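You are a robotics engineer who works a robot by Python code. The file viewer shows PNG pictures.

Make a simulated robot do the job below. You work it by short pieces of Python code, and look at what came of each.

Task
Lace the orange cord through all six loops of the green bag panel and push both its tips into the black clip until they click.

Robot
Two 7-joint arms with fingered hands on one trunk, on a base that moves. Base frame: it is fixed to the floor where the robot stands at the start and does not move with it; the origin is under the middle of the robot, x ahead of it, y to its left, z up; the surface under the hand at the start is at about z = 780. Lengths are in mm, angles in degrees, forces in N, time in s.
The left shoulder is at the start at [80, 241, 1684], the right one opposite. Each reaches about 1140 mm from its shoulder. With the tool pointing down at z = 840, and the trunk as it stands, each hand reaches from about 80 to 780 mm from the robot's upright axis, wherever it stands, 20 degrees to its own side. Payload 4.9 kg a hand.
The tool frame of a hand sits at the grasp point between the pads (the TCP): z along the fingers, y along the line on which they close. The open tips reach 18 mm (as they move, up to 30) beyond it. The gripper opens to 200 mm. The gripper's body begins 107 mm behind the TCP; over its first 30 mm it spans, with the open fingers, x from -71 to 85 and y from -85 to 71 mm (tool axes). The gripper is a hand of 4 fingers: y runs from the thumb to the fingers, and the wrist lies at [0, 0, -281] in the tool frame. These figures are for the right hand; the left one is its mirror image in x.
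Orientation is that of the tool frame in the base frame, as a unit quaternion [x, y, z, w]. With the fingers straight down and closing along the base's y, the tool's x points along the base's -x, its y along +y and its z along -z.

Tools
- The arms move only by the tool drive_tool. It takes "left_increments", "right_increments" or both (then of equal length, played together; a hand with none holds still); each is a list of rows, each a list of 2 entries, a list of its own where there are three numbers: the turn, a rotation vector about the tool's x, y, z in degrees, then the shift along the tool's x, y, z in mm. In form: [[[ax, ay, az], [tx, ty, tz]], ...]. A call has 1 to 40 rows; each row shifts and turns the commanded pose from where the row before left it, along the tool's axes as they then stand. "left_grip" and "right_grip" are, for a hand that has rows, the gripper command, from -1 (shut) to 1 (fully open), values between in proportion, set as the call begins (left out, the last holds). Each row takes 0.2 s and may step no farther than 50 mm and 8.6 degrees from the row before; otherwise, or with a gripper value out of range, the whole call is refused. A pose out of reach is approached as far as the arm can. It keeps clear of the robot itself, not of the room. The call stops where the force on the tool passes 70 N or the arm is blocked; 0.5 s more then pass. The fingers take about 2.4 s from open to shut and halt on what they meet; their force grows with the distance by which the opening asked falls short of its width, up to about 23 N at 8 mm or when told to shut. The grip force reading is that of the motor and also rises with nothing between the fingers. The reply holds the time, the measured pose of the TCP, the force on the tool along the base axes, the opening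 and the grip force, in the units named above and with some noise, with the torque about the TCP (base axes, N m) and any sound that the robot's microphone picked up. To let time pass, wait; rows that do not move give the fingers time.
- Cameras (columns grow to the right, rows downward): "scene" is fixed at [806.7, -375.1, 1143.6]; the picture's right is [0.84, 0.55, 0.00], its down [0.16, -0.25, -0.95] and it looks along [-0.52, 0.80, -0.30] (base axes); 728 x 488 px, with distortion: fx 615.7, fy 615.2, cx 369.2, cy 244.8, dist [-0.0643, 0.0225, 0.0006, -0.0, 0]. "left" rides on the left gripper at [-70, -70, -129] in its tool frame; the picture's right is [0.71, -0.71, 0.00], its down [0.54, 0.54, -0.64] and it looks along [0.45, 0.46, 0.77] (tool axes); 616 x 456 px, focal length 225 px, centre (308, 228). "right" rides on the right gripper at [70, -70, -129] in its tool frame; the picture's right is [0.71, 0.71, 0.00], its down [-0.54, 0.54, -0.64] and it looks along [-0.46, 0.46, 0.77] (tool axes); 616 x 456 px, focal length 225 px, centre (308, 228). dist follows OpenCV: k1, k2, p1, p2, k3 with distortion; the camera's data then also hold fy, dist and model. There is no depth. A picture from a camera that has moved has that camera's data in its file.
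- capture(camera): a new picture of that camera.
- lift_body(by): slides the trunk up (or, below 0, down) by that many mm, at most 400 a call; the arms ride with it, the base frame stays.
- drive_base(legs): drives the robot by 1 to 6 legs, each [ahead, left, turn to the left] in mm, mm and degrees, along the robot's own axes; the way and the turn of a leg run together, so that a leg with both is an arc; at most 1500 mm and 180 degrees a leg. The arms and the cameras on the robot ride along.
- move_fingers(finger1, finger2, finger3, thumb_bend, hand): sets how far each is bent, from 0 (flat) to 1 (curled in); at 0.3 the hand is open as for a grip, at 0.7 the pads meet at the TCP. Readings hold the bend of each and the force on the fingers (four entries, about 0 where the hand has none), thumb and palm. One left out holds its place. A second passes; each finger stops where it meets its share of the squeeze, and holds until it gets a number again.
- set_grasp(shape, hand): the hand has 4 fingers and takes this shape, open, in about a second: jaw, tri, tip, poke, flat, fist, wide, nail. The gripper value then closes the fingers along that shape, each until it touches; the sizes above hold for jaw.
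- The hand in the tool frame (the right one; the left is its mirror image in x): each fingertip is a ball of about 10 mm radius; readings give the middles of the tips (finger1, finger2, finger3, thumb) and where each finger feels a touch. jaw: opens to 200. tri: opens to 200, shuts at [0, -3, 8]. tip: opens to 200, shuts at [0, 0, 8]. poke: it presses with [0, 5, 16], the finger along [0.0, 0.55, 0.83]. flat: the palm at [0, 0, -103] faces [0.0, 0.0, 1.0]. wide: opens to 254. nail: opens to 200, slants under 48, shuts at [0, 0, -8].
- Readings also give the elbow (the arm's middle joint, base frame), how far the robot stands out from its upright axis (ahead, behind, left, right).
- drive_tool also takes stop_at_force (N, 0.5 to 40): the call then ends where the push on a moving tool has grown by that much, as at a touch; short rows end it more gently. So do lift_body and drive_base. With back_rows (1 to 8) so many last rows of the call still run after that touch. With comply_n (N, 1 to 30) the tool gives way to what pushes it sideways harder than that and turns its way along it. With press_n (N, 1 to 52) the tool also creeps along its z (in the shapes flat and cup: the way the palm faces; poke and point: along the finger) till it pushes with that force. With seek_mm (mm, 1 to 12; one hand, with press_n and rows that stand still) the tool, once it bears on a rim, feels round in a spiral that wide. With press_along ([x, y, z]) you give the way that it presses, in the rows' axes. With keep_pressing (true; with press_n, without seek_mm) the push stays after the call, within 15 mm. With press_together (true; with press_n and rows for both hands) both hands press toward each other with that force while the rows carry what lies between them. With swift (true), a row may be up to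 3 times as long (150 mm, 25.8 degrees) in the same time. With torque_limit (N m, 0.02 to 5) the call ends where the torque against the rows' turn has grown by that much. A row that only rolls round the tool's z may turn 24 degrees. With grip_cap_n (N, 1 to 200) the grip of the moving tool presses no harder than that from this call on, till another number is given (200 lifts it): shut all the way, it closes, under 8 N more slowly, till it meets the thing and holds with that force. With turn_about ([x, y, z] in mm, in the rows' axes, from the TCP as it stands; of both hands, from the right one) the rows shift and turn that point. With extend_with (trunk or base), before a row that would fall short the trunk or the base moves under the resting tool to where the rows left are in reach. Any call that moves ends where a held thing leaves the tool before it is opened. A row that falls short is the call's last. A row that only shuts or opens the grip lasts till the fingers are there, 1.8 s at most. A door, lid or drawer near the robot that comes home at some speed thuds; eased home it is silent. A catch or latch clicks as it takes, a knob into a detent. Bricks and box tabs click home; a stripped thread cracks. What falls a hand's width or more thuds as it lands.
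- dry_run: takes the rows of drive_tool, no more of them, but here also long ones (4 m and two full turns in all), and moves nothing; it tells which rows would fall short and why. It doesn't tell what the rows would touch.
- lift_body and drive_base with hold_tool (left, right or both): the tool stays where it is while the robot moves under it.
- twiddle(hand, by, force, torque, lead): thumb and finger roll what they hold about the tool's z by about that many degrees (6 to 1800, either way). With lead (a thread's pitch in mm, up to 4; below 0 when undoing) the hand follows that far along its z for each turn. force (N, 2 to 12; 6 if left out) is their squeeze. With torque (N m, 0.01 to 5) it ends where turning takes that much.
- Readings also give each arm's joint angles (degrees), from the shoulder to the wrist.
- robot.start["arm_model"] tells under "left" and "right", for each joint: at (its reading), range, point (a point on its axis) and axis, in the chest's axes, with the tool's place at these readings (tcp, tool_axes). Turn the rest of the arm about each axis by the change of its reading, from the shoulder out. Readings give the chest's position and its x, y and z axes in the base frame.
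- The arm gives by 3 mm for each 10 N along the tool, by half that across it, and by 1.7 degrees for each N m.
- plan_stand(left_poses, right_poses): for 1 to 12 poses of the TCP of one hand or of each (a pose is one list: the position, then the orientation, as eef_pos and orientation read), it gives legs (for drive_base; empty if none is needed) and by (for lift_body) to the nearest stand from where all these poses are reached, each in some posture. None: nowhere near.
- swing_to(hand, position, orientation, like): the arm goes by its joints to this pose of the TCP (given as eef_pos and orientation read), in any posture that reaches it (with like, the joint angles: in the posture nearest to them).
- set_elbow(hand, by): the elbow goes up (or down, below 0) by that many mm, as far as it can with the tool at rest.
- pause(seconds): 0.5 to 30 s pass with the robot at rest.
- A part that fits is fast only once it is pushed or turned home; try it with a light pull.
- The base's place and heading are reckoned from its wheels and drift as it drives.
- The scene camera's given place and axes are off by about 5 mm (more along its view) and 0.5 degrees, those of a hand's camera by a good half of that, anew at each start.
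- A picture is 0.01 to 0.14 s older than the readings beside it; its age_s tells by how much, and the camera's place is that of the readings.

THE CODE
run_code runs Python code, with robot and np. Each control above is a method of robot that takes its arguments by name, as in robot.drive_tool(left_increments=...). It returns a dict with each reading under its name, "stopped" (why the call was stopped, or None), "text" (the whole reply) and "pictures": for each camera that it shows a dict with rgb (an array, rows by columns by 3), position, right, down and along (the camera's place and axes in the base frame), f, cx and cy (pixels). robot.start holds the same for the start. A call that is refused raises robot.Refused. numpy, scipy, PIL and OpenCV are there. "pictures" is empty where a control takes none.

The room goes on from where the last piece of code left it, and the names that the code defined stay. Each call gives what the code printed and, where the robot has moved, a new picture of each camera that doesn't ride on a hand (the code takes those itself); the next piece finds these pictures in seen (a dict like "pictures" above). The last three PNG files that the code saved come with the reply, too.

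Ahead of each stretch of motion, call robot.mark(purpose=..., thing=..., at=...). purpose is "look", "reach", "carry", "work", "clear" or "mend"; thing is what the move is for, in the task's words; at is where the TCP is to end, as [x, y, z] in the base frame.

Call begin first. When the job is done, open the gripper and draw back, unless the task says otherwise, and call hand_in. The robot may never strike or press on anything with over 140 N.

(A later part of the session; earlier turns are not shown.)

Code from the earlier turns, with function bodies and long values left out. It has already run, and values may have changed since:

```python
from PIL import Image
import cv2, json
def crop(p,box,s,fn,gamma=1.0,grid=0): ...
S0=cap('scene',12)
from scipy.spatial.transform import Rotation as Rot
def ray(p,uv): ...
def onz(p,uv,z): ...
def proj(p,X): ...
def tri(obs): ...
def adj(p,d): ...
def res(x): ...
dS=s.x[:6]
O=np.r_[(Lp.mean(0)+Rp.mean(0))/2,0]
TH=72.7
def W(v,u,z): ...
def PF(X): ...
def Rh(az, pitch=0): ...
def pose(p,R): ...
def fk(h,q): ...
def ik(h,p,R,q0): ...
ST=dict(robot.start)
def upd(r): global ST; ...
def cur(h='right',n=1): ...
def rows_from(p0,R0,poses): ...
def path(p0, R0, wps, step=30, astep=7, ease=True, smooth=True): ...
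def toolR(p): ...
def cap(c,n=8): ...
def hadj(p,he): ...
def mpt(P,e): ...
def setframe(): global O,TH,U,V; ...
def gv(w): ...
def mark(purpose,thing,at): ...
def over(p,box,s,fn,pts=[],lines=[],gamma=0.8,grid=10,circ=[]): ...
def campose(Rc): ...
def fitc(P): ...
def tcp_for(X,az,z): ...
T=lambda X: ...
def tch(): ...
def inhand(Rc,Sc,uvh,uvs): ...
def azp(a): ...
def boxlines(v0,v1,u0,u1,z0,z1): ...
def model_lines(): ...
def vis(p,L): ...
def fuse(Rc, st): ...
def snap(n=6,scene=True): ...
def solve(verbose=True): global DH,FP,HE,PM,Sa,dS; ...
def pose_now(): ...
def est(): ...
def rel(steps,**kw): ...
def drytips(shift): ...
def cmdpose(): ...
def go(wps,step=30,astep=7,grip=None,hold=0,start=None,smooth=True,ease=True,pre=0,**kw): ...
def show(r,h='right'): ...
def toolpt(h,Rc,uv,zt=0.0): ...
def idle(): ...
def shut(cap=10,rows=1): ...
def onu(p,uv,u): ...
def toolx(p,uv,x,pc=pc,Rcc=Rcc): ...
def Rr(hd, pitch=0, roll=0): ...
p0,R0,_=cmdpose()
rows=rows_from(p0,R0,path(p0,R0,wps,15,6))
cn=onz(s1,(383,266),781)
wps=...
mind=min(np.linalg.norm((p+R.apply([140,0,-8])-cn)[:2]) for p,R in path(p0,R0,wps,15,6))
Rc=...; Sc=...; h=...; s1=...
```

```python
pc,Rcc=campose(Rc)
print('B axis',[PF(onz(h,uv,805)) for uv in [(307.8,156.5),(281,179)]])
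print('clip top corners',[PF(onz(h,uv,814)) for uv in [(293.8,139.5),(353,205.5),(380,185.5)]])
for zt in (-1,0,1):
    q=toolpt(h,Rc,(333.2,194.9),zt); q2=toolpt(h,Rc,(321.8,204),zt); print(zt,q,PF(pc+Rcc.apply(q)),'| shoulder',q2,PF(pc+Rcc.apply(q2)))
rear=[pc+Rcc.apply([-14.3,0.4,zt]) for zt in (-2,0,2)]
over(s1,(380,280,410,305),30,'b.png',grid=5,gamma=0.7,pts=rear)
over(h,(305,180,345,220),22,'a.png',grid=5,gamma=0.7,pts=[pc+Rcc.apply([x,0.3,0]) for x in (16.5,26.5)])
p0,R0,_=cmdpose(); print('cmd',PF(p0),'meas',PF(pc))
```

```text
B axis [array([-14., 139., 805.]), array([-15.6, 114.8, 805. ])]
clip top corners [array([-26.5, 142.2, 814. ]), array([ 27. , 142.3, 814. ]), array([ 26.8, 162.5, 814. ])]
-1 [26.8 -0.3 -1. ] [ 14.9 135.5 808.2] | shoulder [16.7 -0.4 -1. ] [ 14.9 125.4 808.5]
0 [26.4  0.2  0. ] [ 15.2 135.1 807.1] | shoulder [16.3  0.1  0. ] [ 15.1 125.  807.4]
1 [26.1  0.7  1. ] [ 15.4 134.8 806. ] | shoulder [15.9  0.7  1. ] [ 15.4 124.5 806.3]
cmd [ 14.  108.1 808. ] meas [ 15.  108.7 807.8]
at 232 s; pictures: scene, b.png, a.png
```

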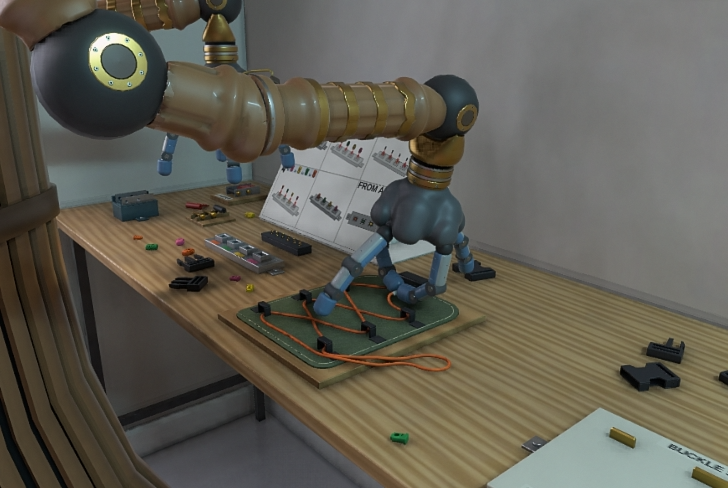

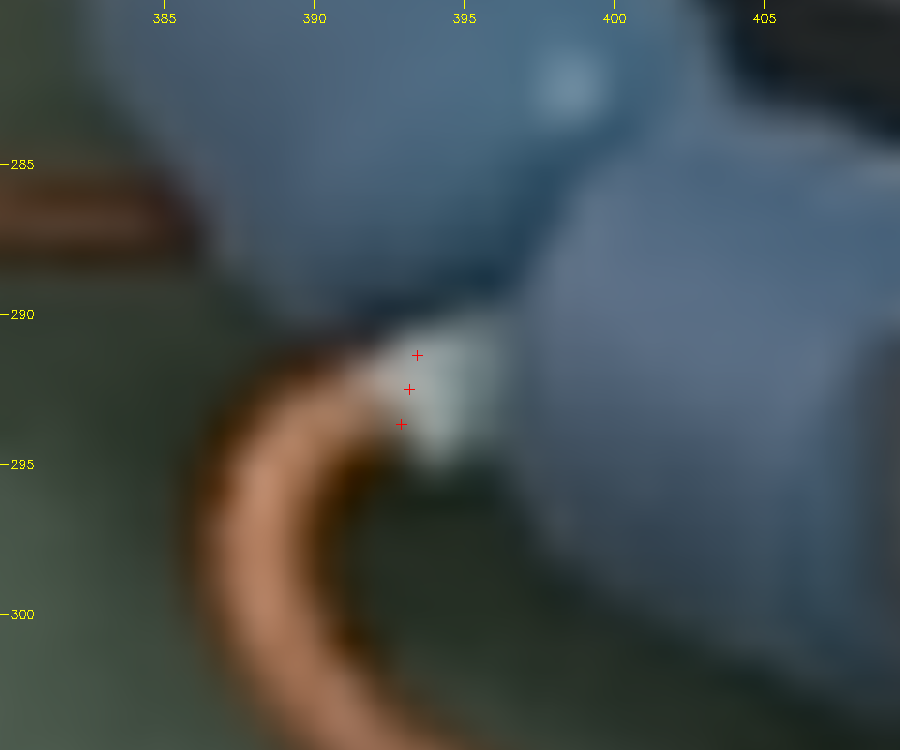

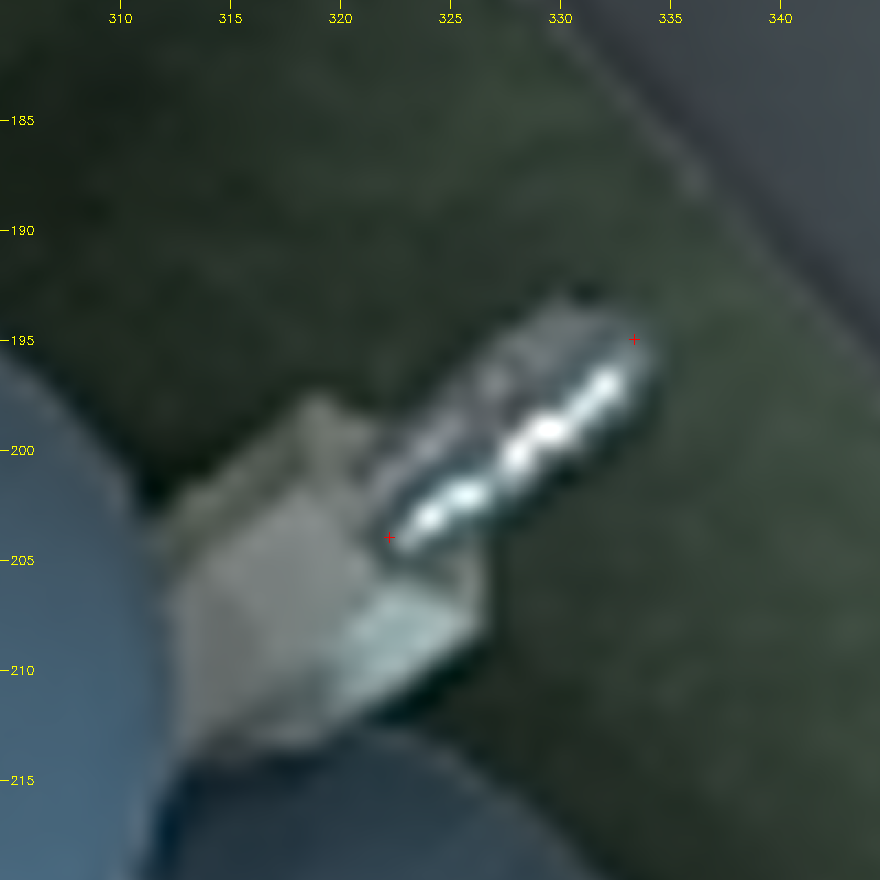

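```python
RA=Rr(0,1,15)
mark('work','other cord tip into the clip',W(13.4,126,806))
r=go([(W(13.4,111,806),RA),(W(13.4,120.5,806),RA)],step=2.0,smooth=False,ease=False,hold=2,stop_at_force=5)
print(r['stopped'])
Rc,Sc=snap(8); h=hadj(Rc,HE); s1=adj(Sc,dS)
over(h,(270,140,390,270),8,'a.png',grid=10,gamma=0.7)
print('cmd',PF(cmdpose()[0]), ST['right_wrist_torque'])
```

```text
t 234.2 | PF [ 13.6 117.9 805.6] head 0.1 pitch 1.2 Fvuz [-0.1  1.7  0.1] w 125.0 g 21.1 ff [0.0, 20.0, 0.0, 0.1, 20.9, 0.1]
    ["stopped in row 8 (right hand): the force on the tool changed by as much as was asked; the commanded pose now lies on the row's line, as far along as the tool got"]
   tips [[140.0, 0.0, -9.9], [-0.3, 9.1, -7.6], [-140.4, 0.1, -9.8], [0.8, -7.9, -8.3]] ['right_touch: [-, [0.2, 3.2, -1.5], -, [0.3, -3.2, -1.3]]']
   rows 9 err [ 0.2 -2.6 -0.4] [-0.22, -0.07, 0.1]
stopped in row 8 (right hand): the force on the tool changed by as much as was asked; the commanded pose now lies on the row's line, as far along as the tool got
cmd [ 13.2 118.4 806. ] [-0.02, -0.04, 0.02]
at 234 s; pictures: scene, a.png
```

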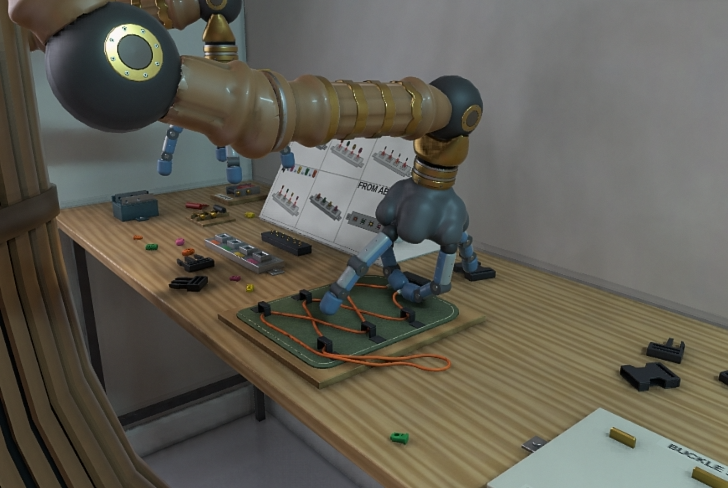

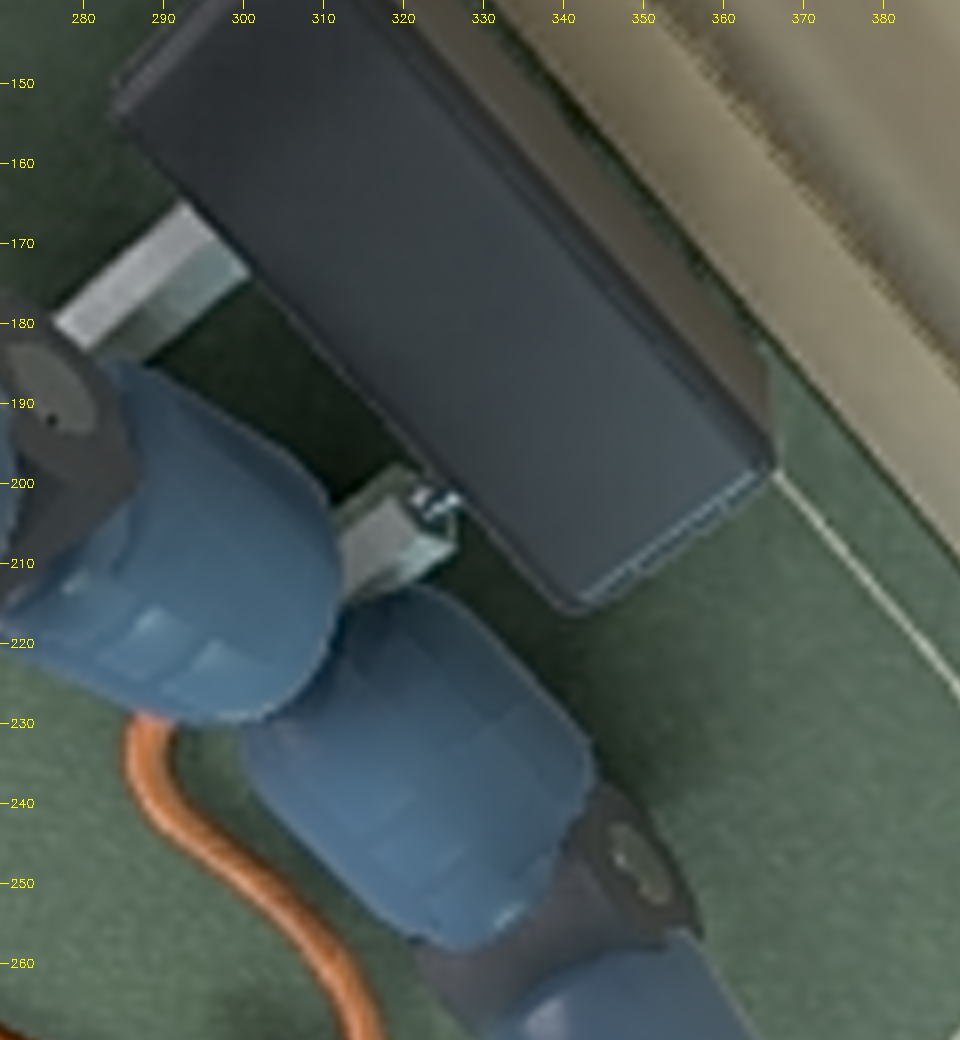

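```python
r=go([(W(13.5,129,806),RA)],step=1.3,smooth=False,ease=False,hold=2,stop_at_force=17)
print(r['stopped'])
Rc,Sc=snap(8); h=hadj(Rc,HE); s1=adj(Sc,dS)
over(h,(270,140,390,270),8,'a.png',grid=10,gamma=0.7)
print('cmd',PF(cmdpose()[0]), ST['right_wrist_torque'])
```

```text
t 236.6 | PF [ 11.7 125.5 805.6] head 0.1 pitch 1.3 Fvuz [ 0.5 -9.   3.1] w 125.0 g 21.6 ff [0.0, 21.1, 0.0, 0.0, 21.8, 0.0]
    ['heard: snap']
   tips [[140.0, 0.0, -9.9], [-3.1, 9.0, -8.0], [-140.4, 0.1, -9.8], [0.6, -8.1, -9.3]] ['right_touch: [-, [-1.9, 3.3, -1.9], -, [-0.5, -2.4, -2.4]]']
   rows 11 err [-1.8 -3.5 -0.4] [-0.29, 0.02, 0.12]
None
cmd [ 13.1 129.5 805.9] [0.04, -0.03, 0.05]
at 237 s; pictures: scene, a.png
```

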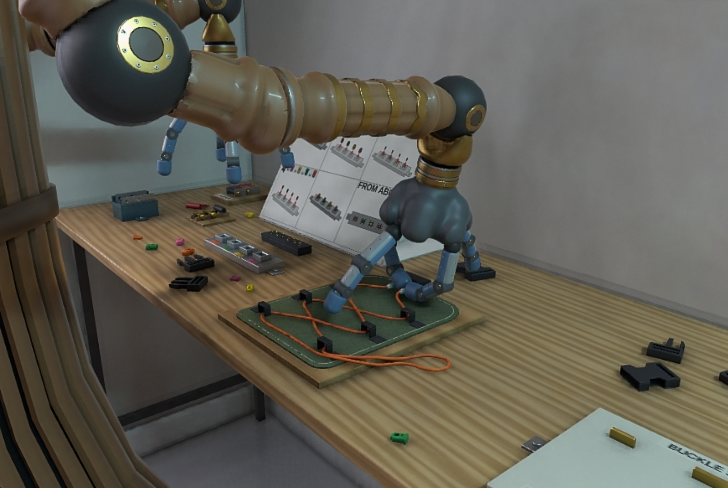

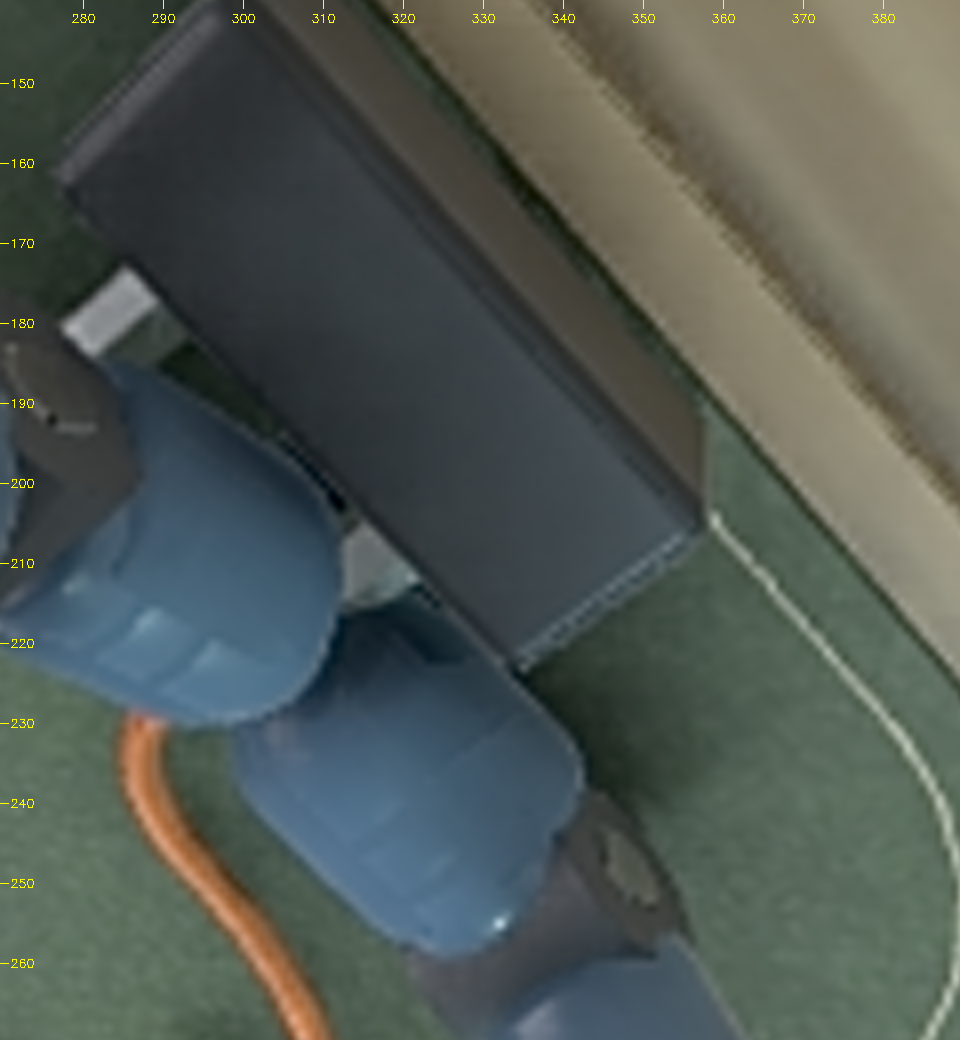

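```python
mark('work','other cord tip in the clip',W(13.2,121,806))
r=go([(W(13.2,120.5,806),RA)],step=2.0,smooth=False,ease=False,hold=3)
Rc,Sc=snap(8); h=hadj(Rc,HE); s1=adj(Sc,dS)
over(h,(270,140,390,270),8,'a.png',grid=10,gamma=0.7)
print('cmd',PF(cmdpose()[0]), ST['right_wrist_torque'])
```

```text
t 238.3 | PF [ 13.  123.7 806.8] head 0.2 pitch 1.0 Fvuz [-0.8  7.2 -0.2] w 125.0 g 20.3 ff [0.0, 19.6, 0.0, 0.1, 21.8, 0.0]
   tips [[140.0, 0.0, -9.9], [0.1, 8.3, -7.3], [-140.4, 0.1, -9.8], [0.1, -8.3, -8.0]] ['right_touch: [-, [-1.3, 3.6, -1.1], -, [1.4, -3.1, -1.0]]']
   rows 8 err [-0.2  3.2  0.8] [-0.04, -0.1, 0.24]
cmd [ 13.2 120.4 806.2] [0.02, -0.01, 0.09]
at 238 s; pictures: scene, a.png
```

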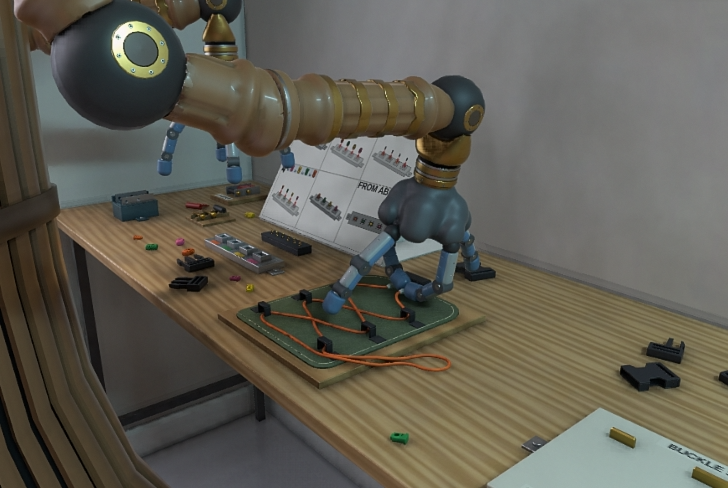

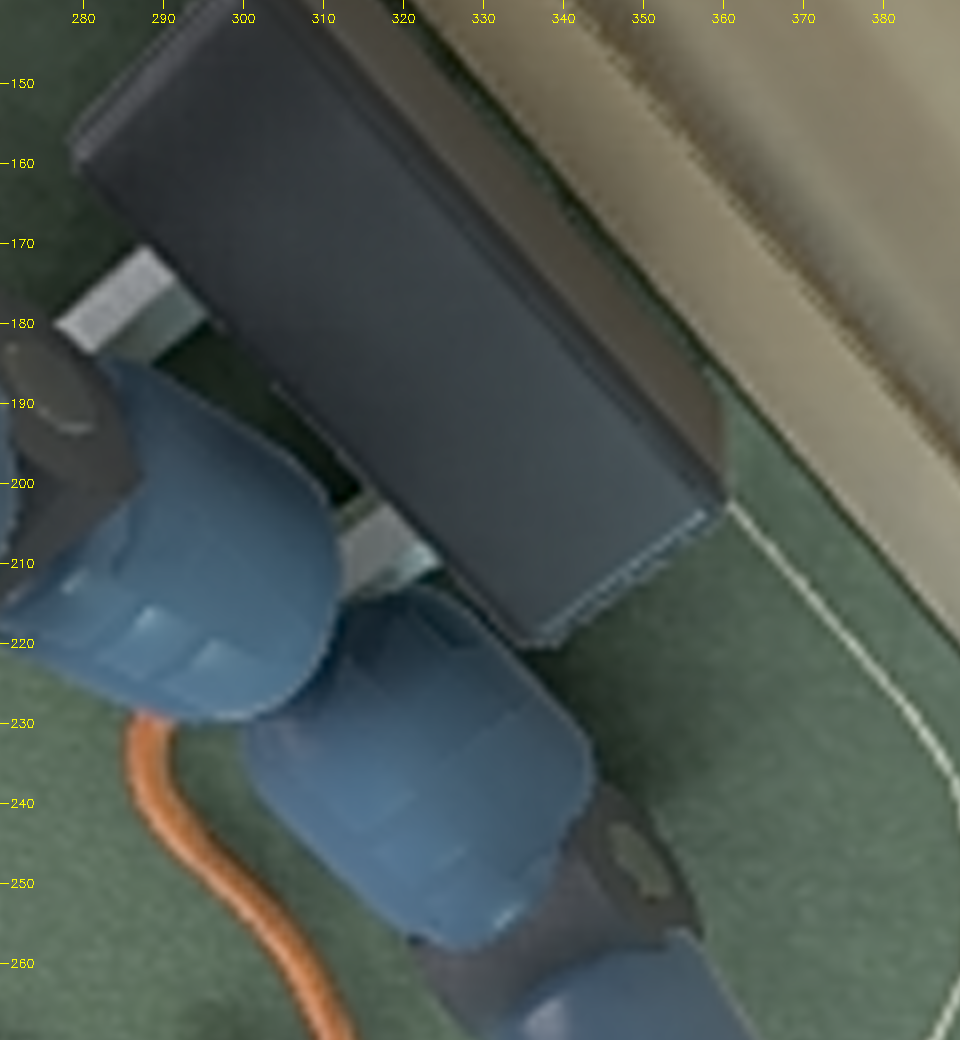

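```python
fin=W(60,10,960)
mark('clear','cord tips in the clip',fin)
r=go([(W(13.3,124.2,806.3),RA)])
r=go([],grip=gv(14),hold=3)
if r['right_grip_force']<1.5:
    r=go([(W(13.3,124.2,806.3)+RA.apply([0,0,-14]),RA),(W(22,116,850),Rr(0,0.5,10))],step=16,ease=False)
    r=go([(W(36,80,910),Rr(0,0,4)),(fin,Rr(0))],step=30,grip=1,hold=4)
    Rc,Sc=snap(8); h=hadj(Rc,HE); s1=adj(Sc,dS)
    over(h,(180,60,440,280),4.5,'a.png',grid=20,gamma=0.7)
    over(s1,(220,255,490,390),4.5,'b.png',grid=20,gamma=0.7)
```

```text
t 239.2 | PF [ 13.  124.1 806.8] head 0.1 pitch 1.2 Fvuz [-3.2 -3.   0.5] w 125.0 g 20.9 ff [0.0, 18.8, 0.1, 0.0, 22.9, 0.0]
   tips [[140.0, 0.0, -9.9], [-1.5, 8.9, -8.1], [-140.4, 0.1, -9.8], [0.1, -8.3, -8.0]] ['right_touch: [-, [-2.2, 2.8, -1.0], -, [0.8, -3.6, -0.7]]']
   rows 1 err [-0.3 -0.1  0.5] [-0.22, -0.07, 0.1]
t 241.5 | PF [ 13.1 123.8 807.4] head -0.1 pitch 1.2 Fvuz [-0.5 -0.9  0.1] w 13.6 g 0.0 ff [0.0, 0.1, 0.0, 0.0, 0.0, 0.1]
   tips [[146.0, -0.1, -12.9], [0.2, 15.9, -8.3], [-146.2, 0.3, -13.3], [-0.4, -17.3, -9.0]] []
t 242.6 | PF [ 22.5 116.4 851.1] head -0.1 pitch 0.4 Fvuz [ 0.3  0.4 -0.4] w 13.7 g 0.1 ff [0.0, 0.0, 0.0, 0.0, 0.1, 0.0]
   tips [[146.0, -0.1, -12.9], [0.2, 15.9, -8.3], [-146.2, 0.3, -13.3], [-0.4, -17.3, -9.0]] []
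   rows 3 err [0.5 0.4 1.1] [0.15, 0.24, -0.1]
t 245.1 | PF [ 59.9   9.8 960. ] head -0.1 pitch 0.1 Fvuz [ 0.1 -0.3  0. ] w 198.0 g 0.0 ff [0.0, 0.1, 0.0, 0.0, 0.0, 0.0]
   tips [[146.0, -0.1, -12.9], [0.4, 110.5, 8.4], [-146.2, 0.3, -13.3], [-0.3, -109.9, 7.4]] []
   rows 11 err [-0.1 -0.2  0. ] [-0.07, 0.09, -0.07]
at 245 s; pictures: scene, a.png, b.png
```

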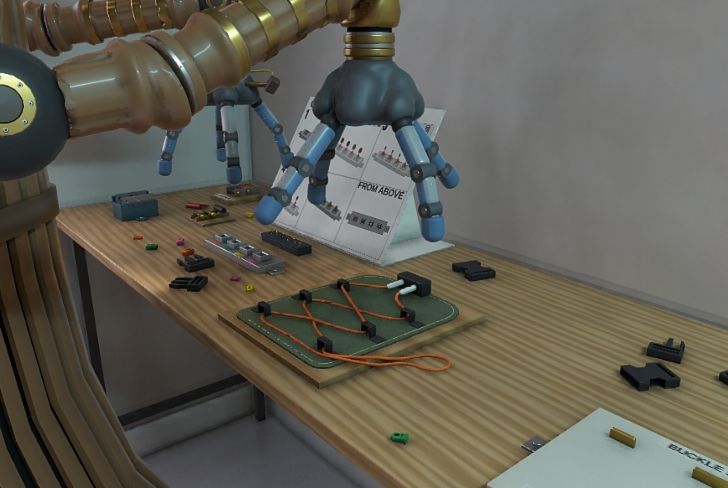

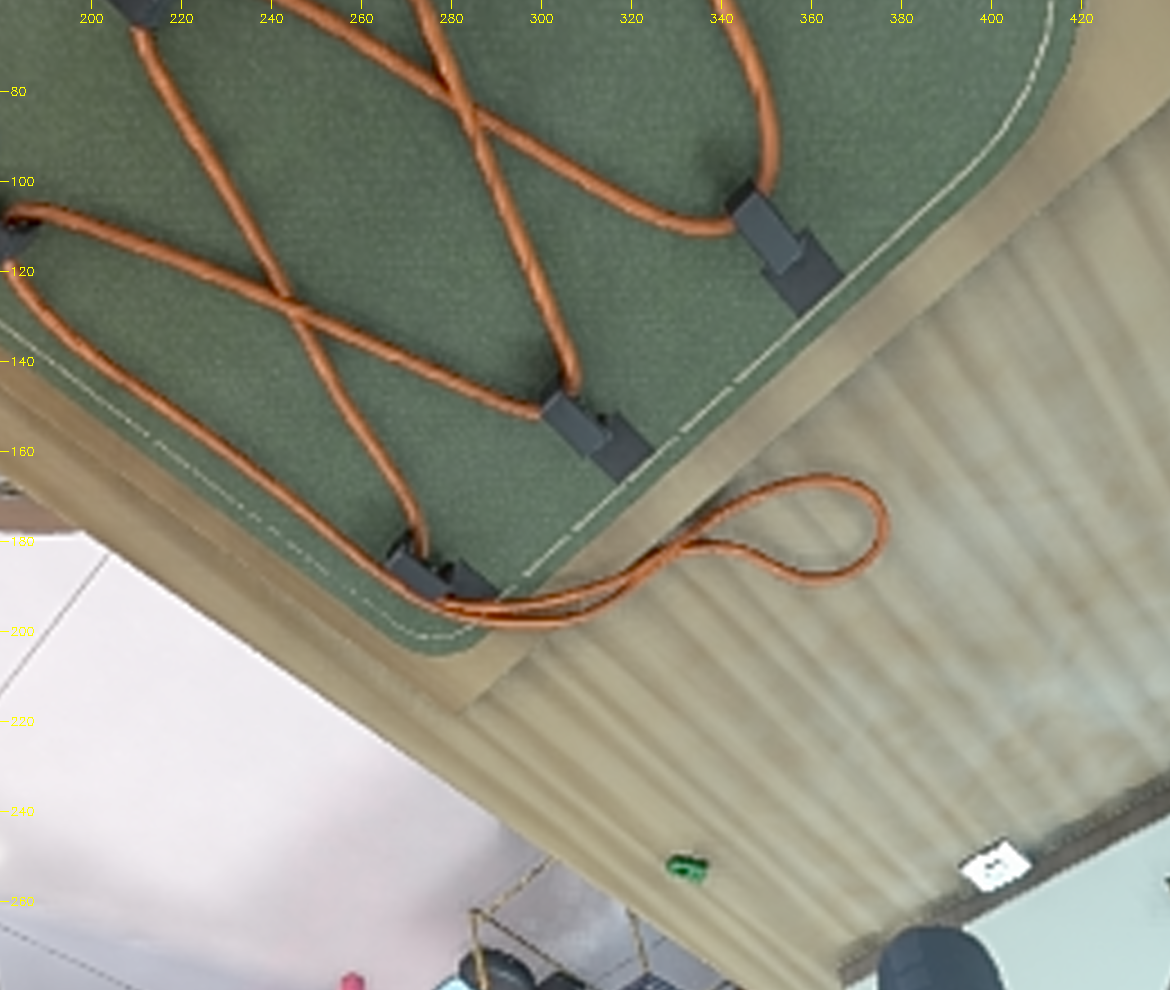

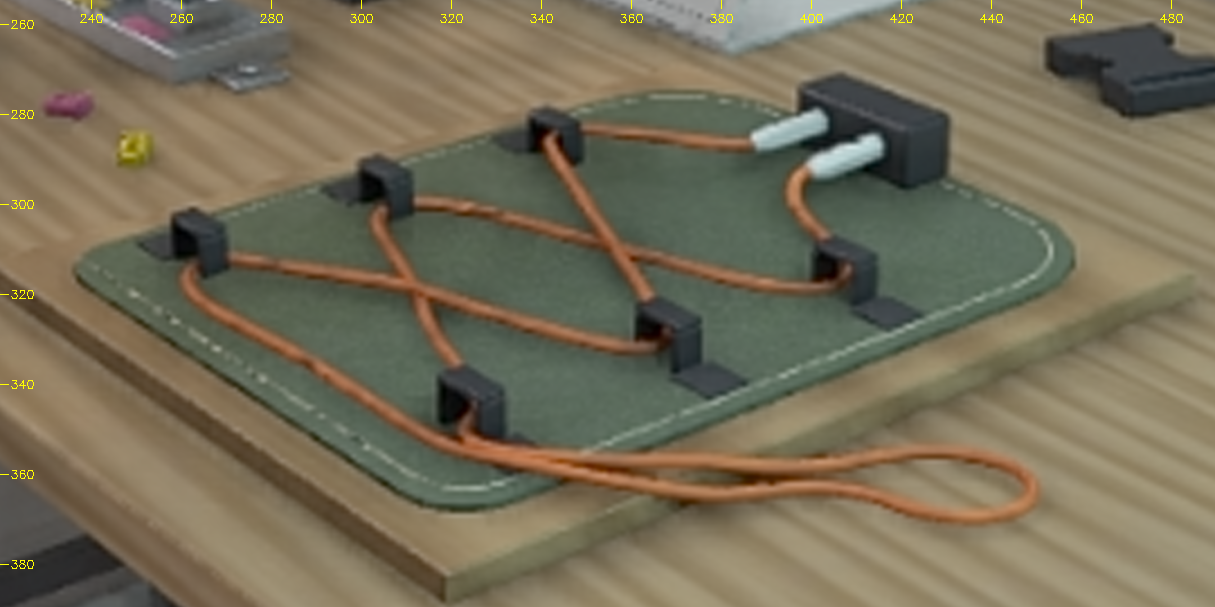

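```python
over(h,(140,0,440,230),4,'a.png',grid=20,gamma=0.7)
over(s1,(375,265,440,305),16,'b.png',grid=10,gamma=0.7)
a0=np.asarray(S0['rgb'],np.uint8)[170:488]; a1=np.clip(np.asarray(Sc['rgb']),0,255).astype(np.uint8)[170:488]
Image.fromarray(cv2.resize(np.vstack([a0,a1]),None,fx=1.7,fy=1.7,interpolation=cv2.INTER_CUBIC)).save('c.png')
```

```text
at 245 s; pictures: a.png, b.png, c.png
```

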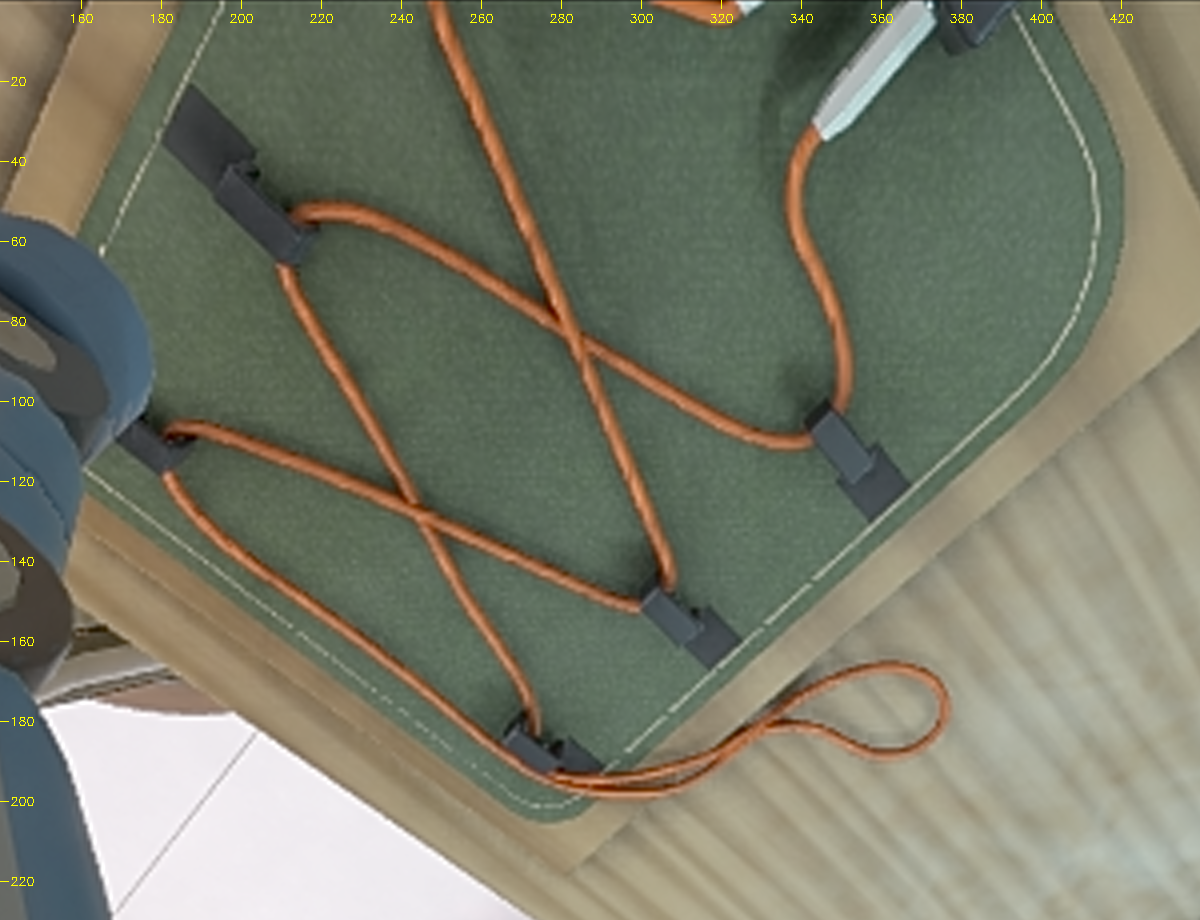

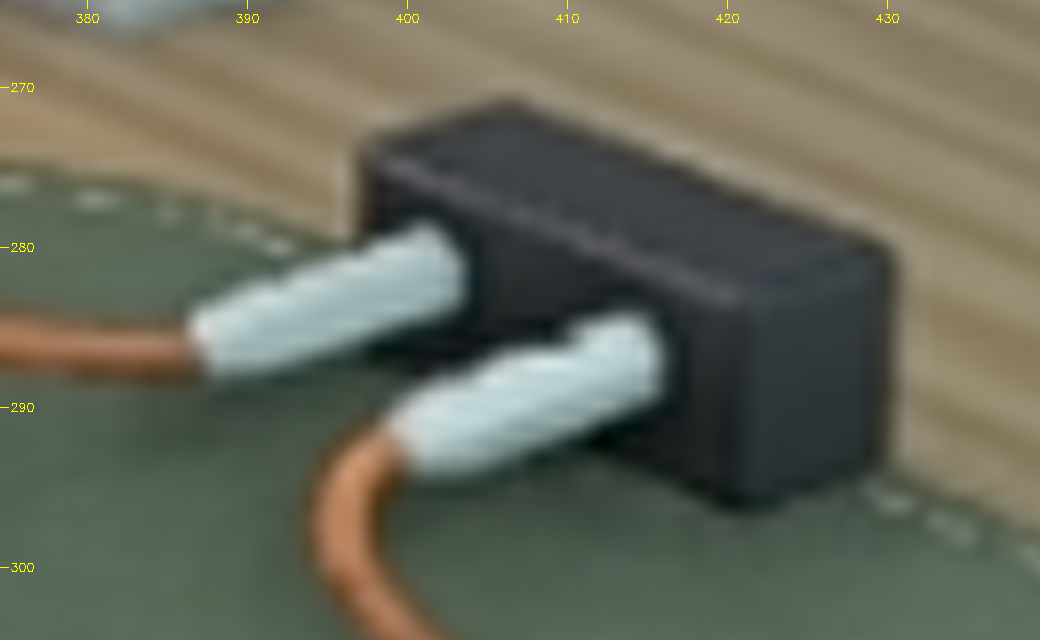

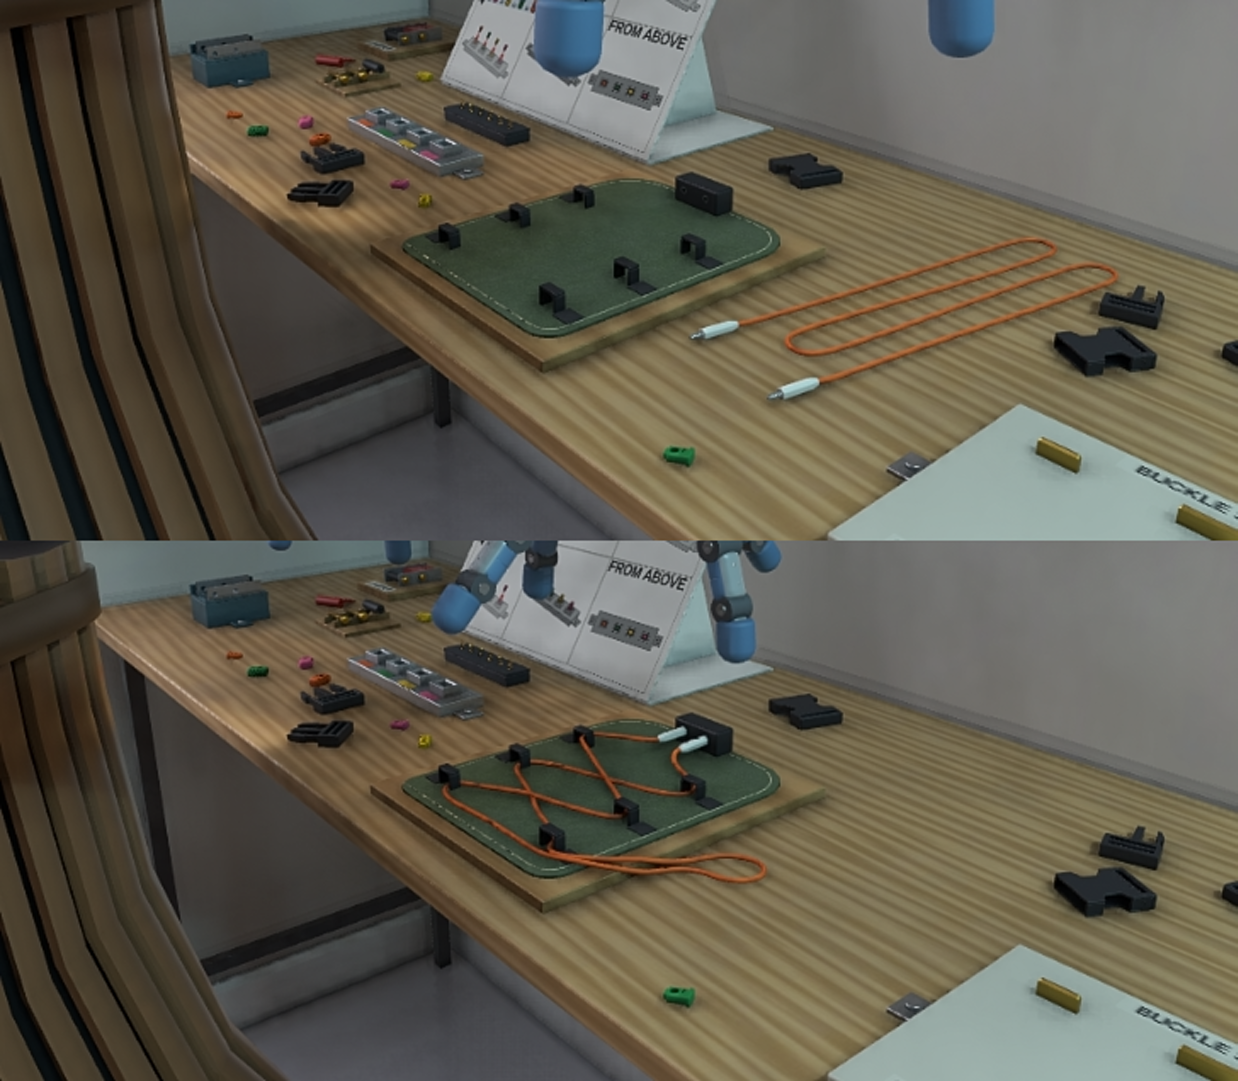

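Request:
hand_in()

```text
Handed in.
```

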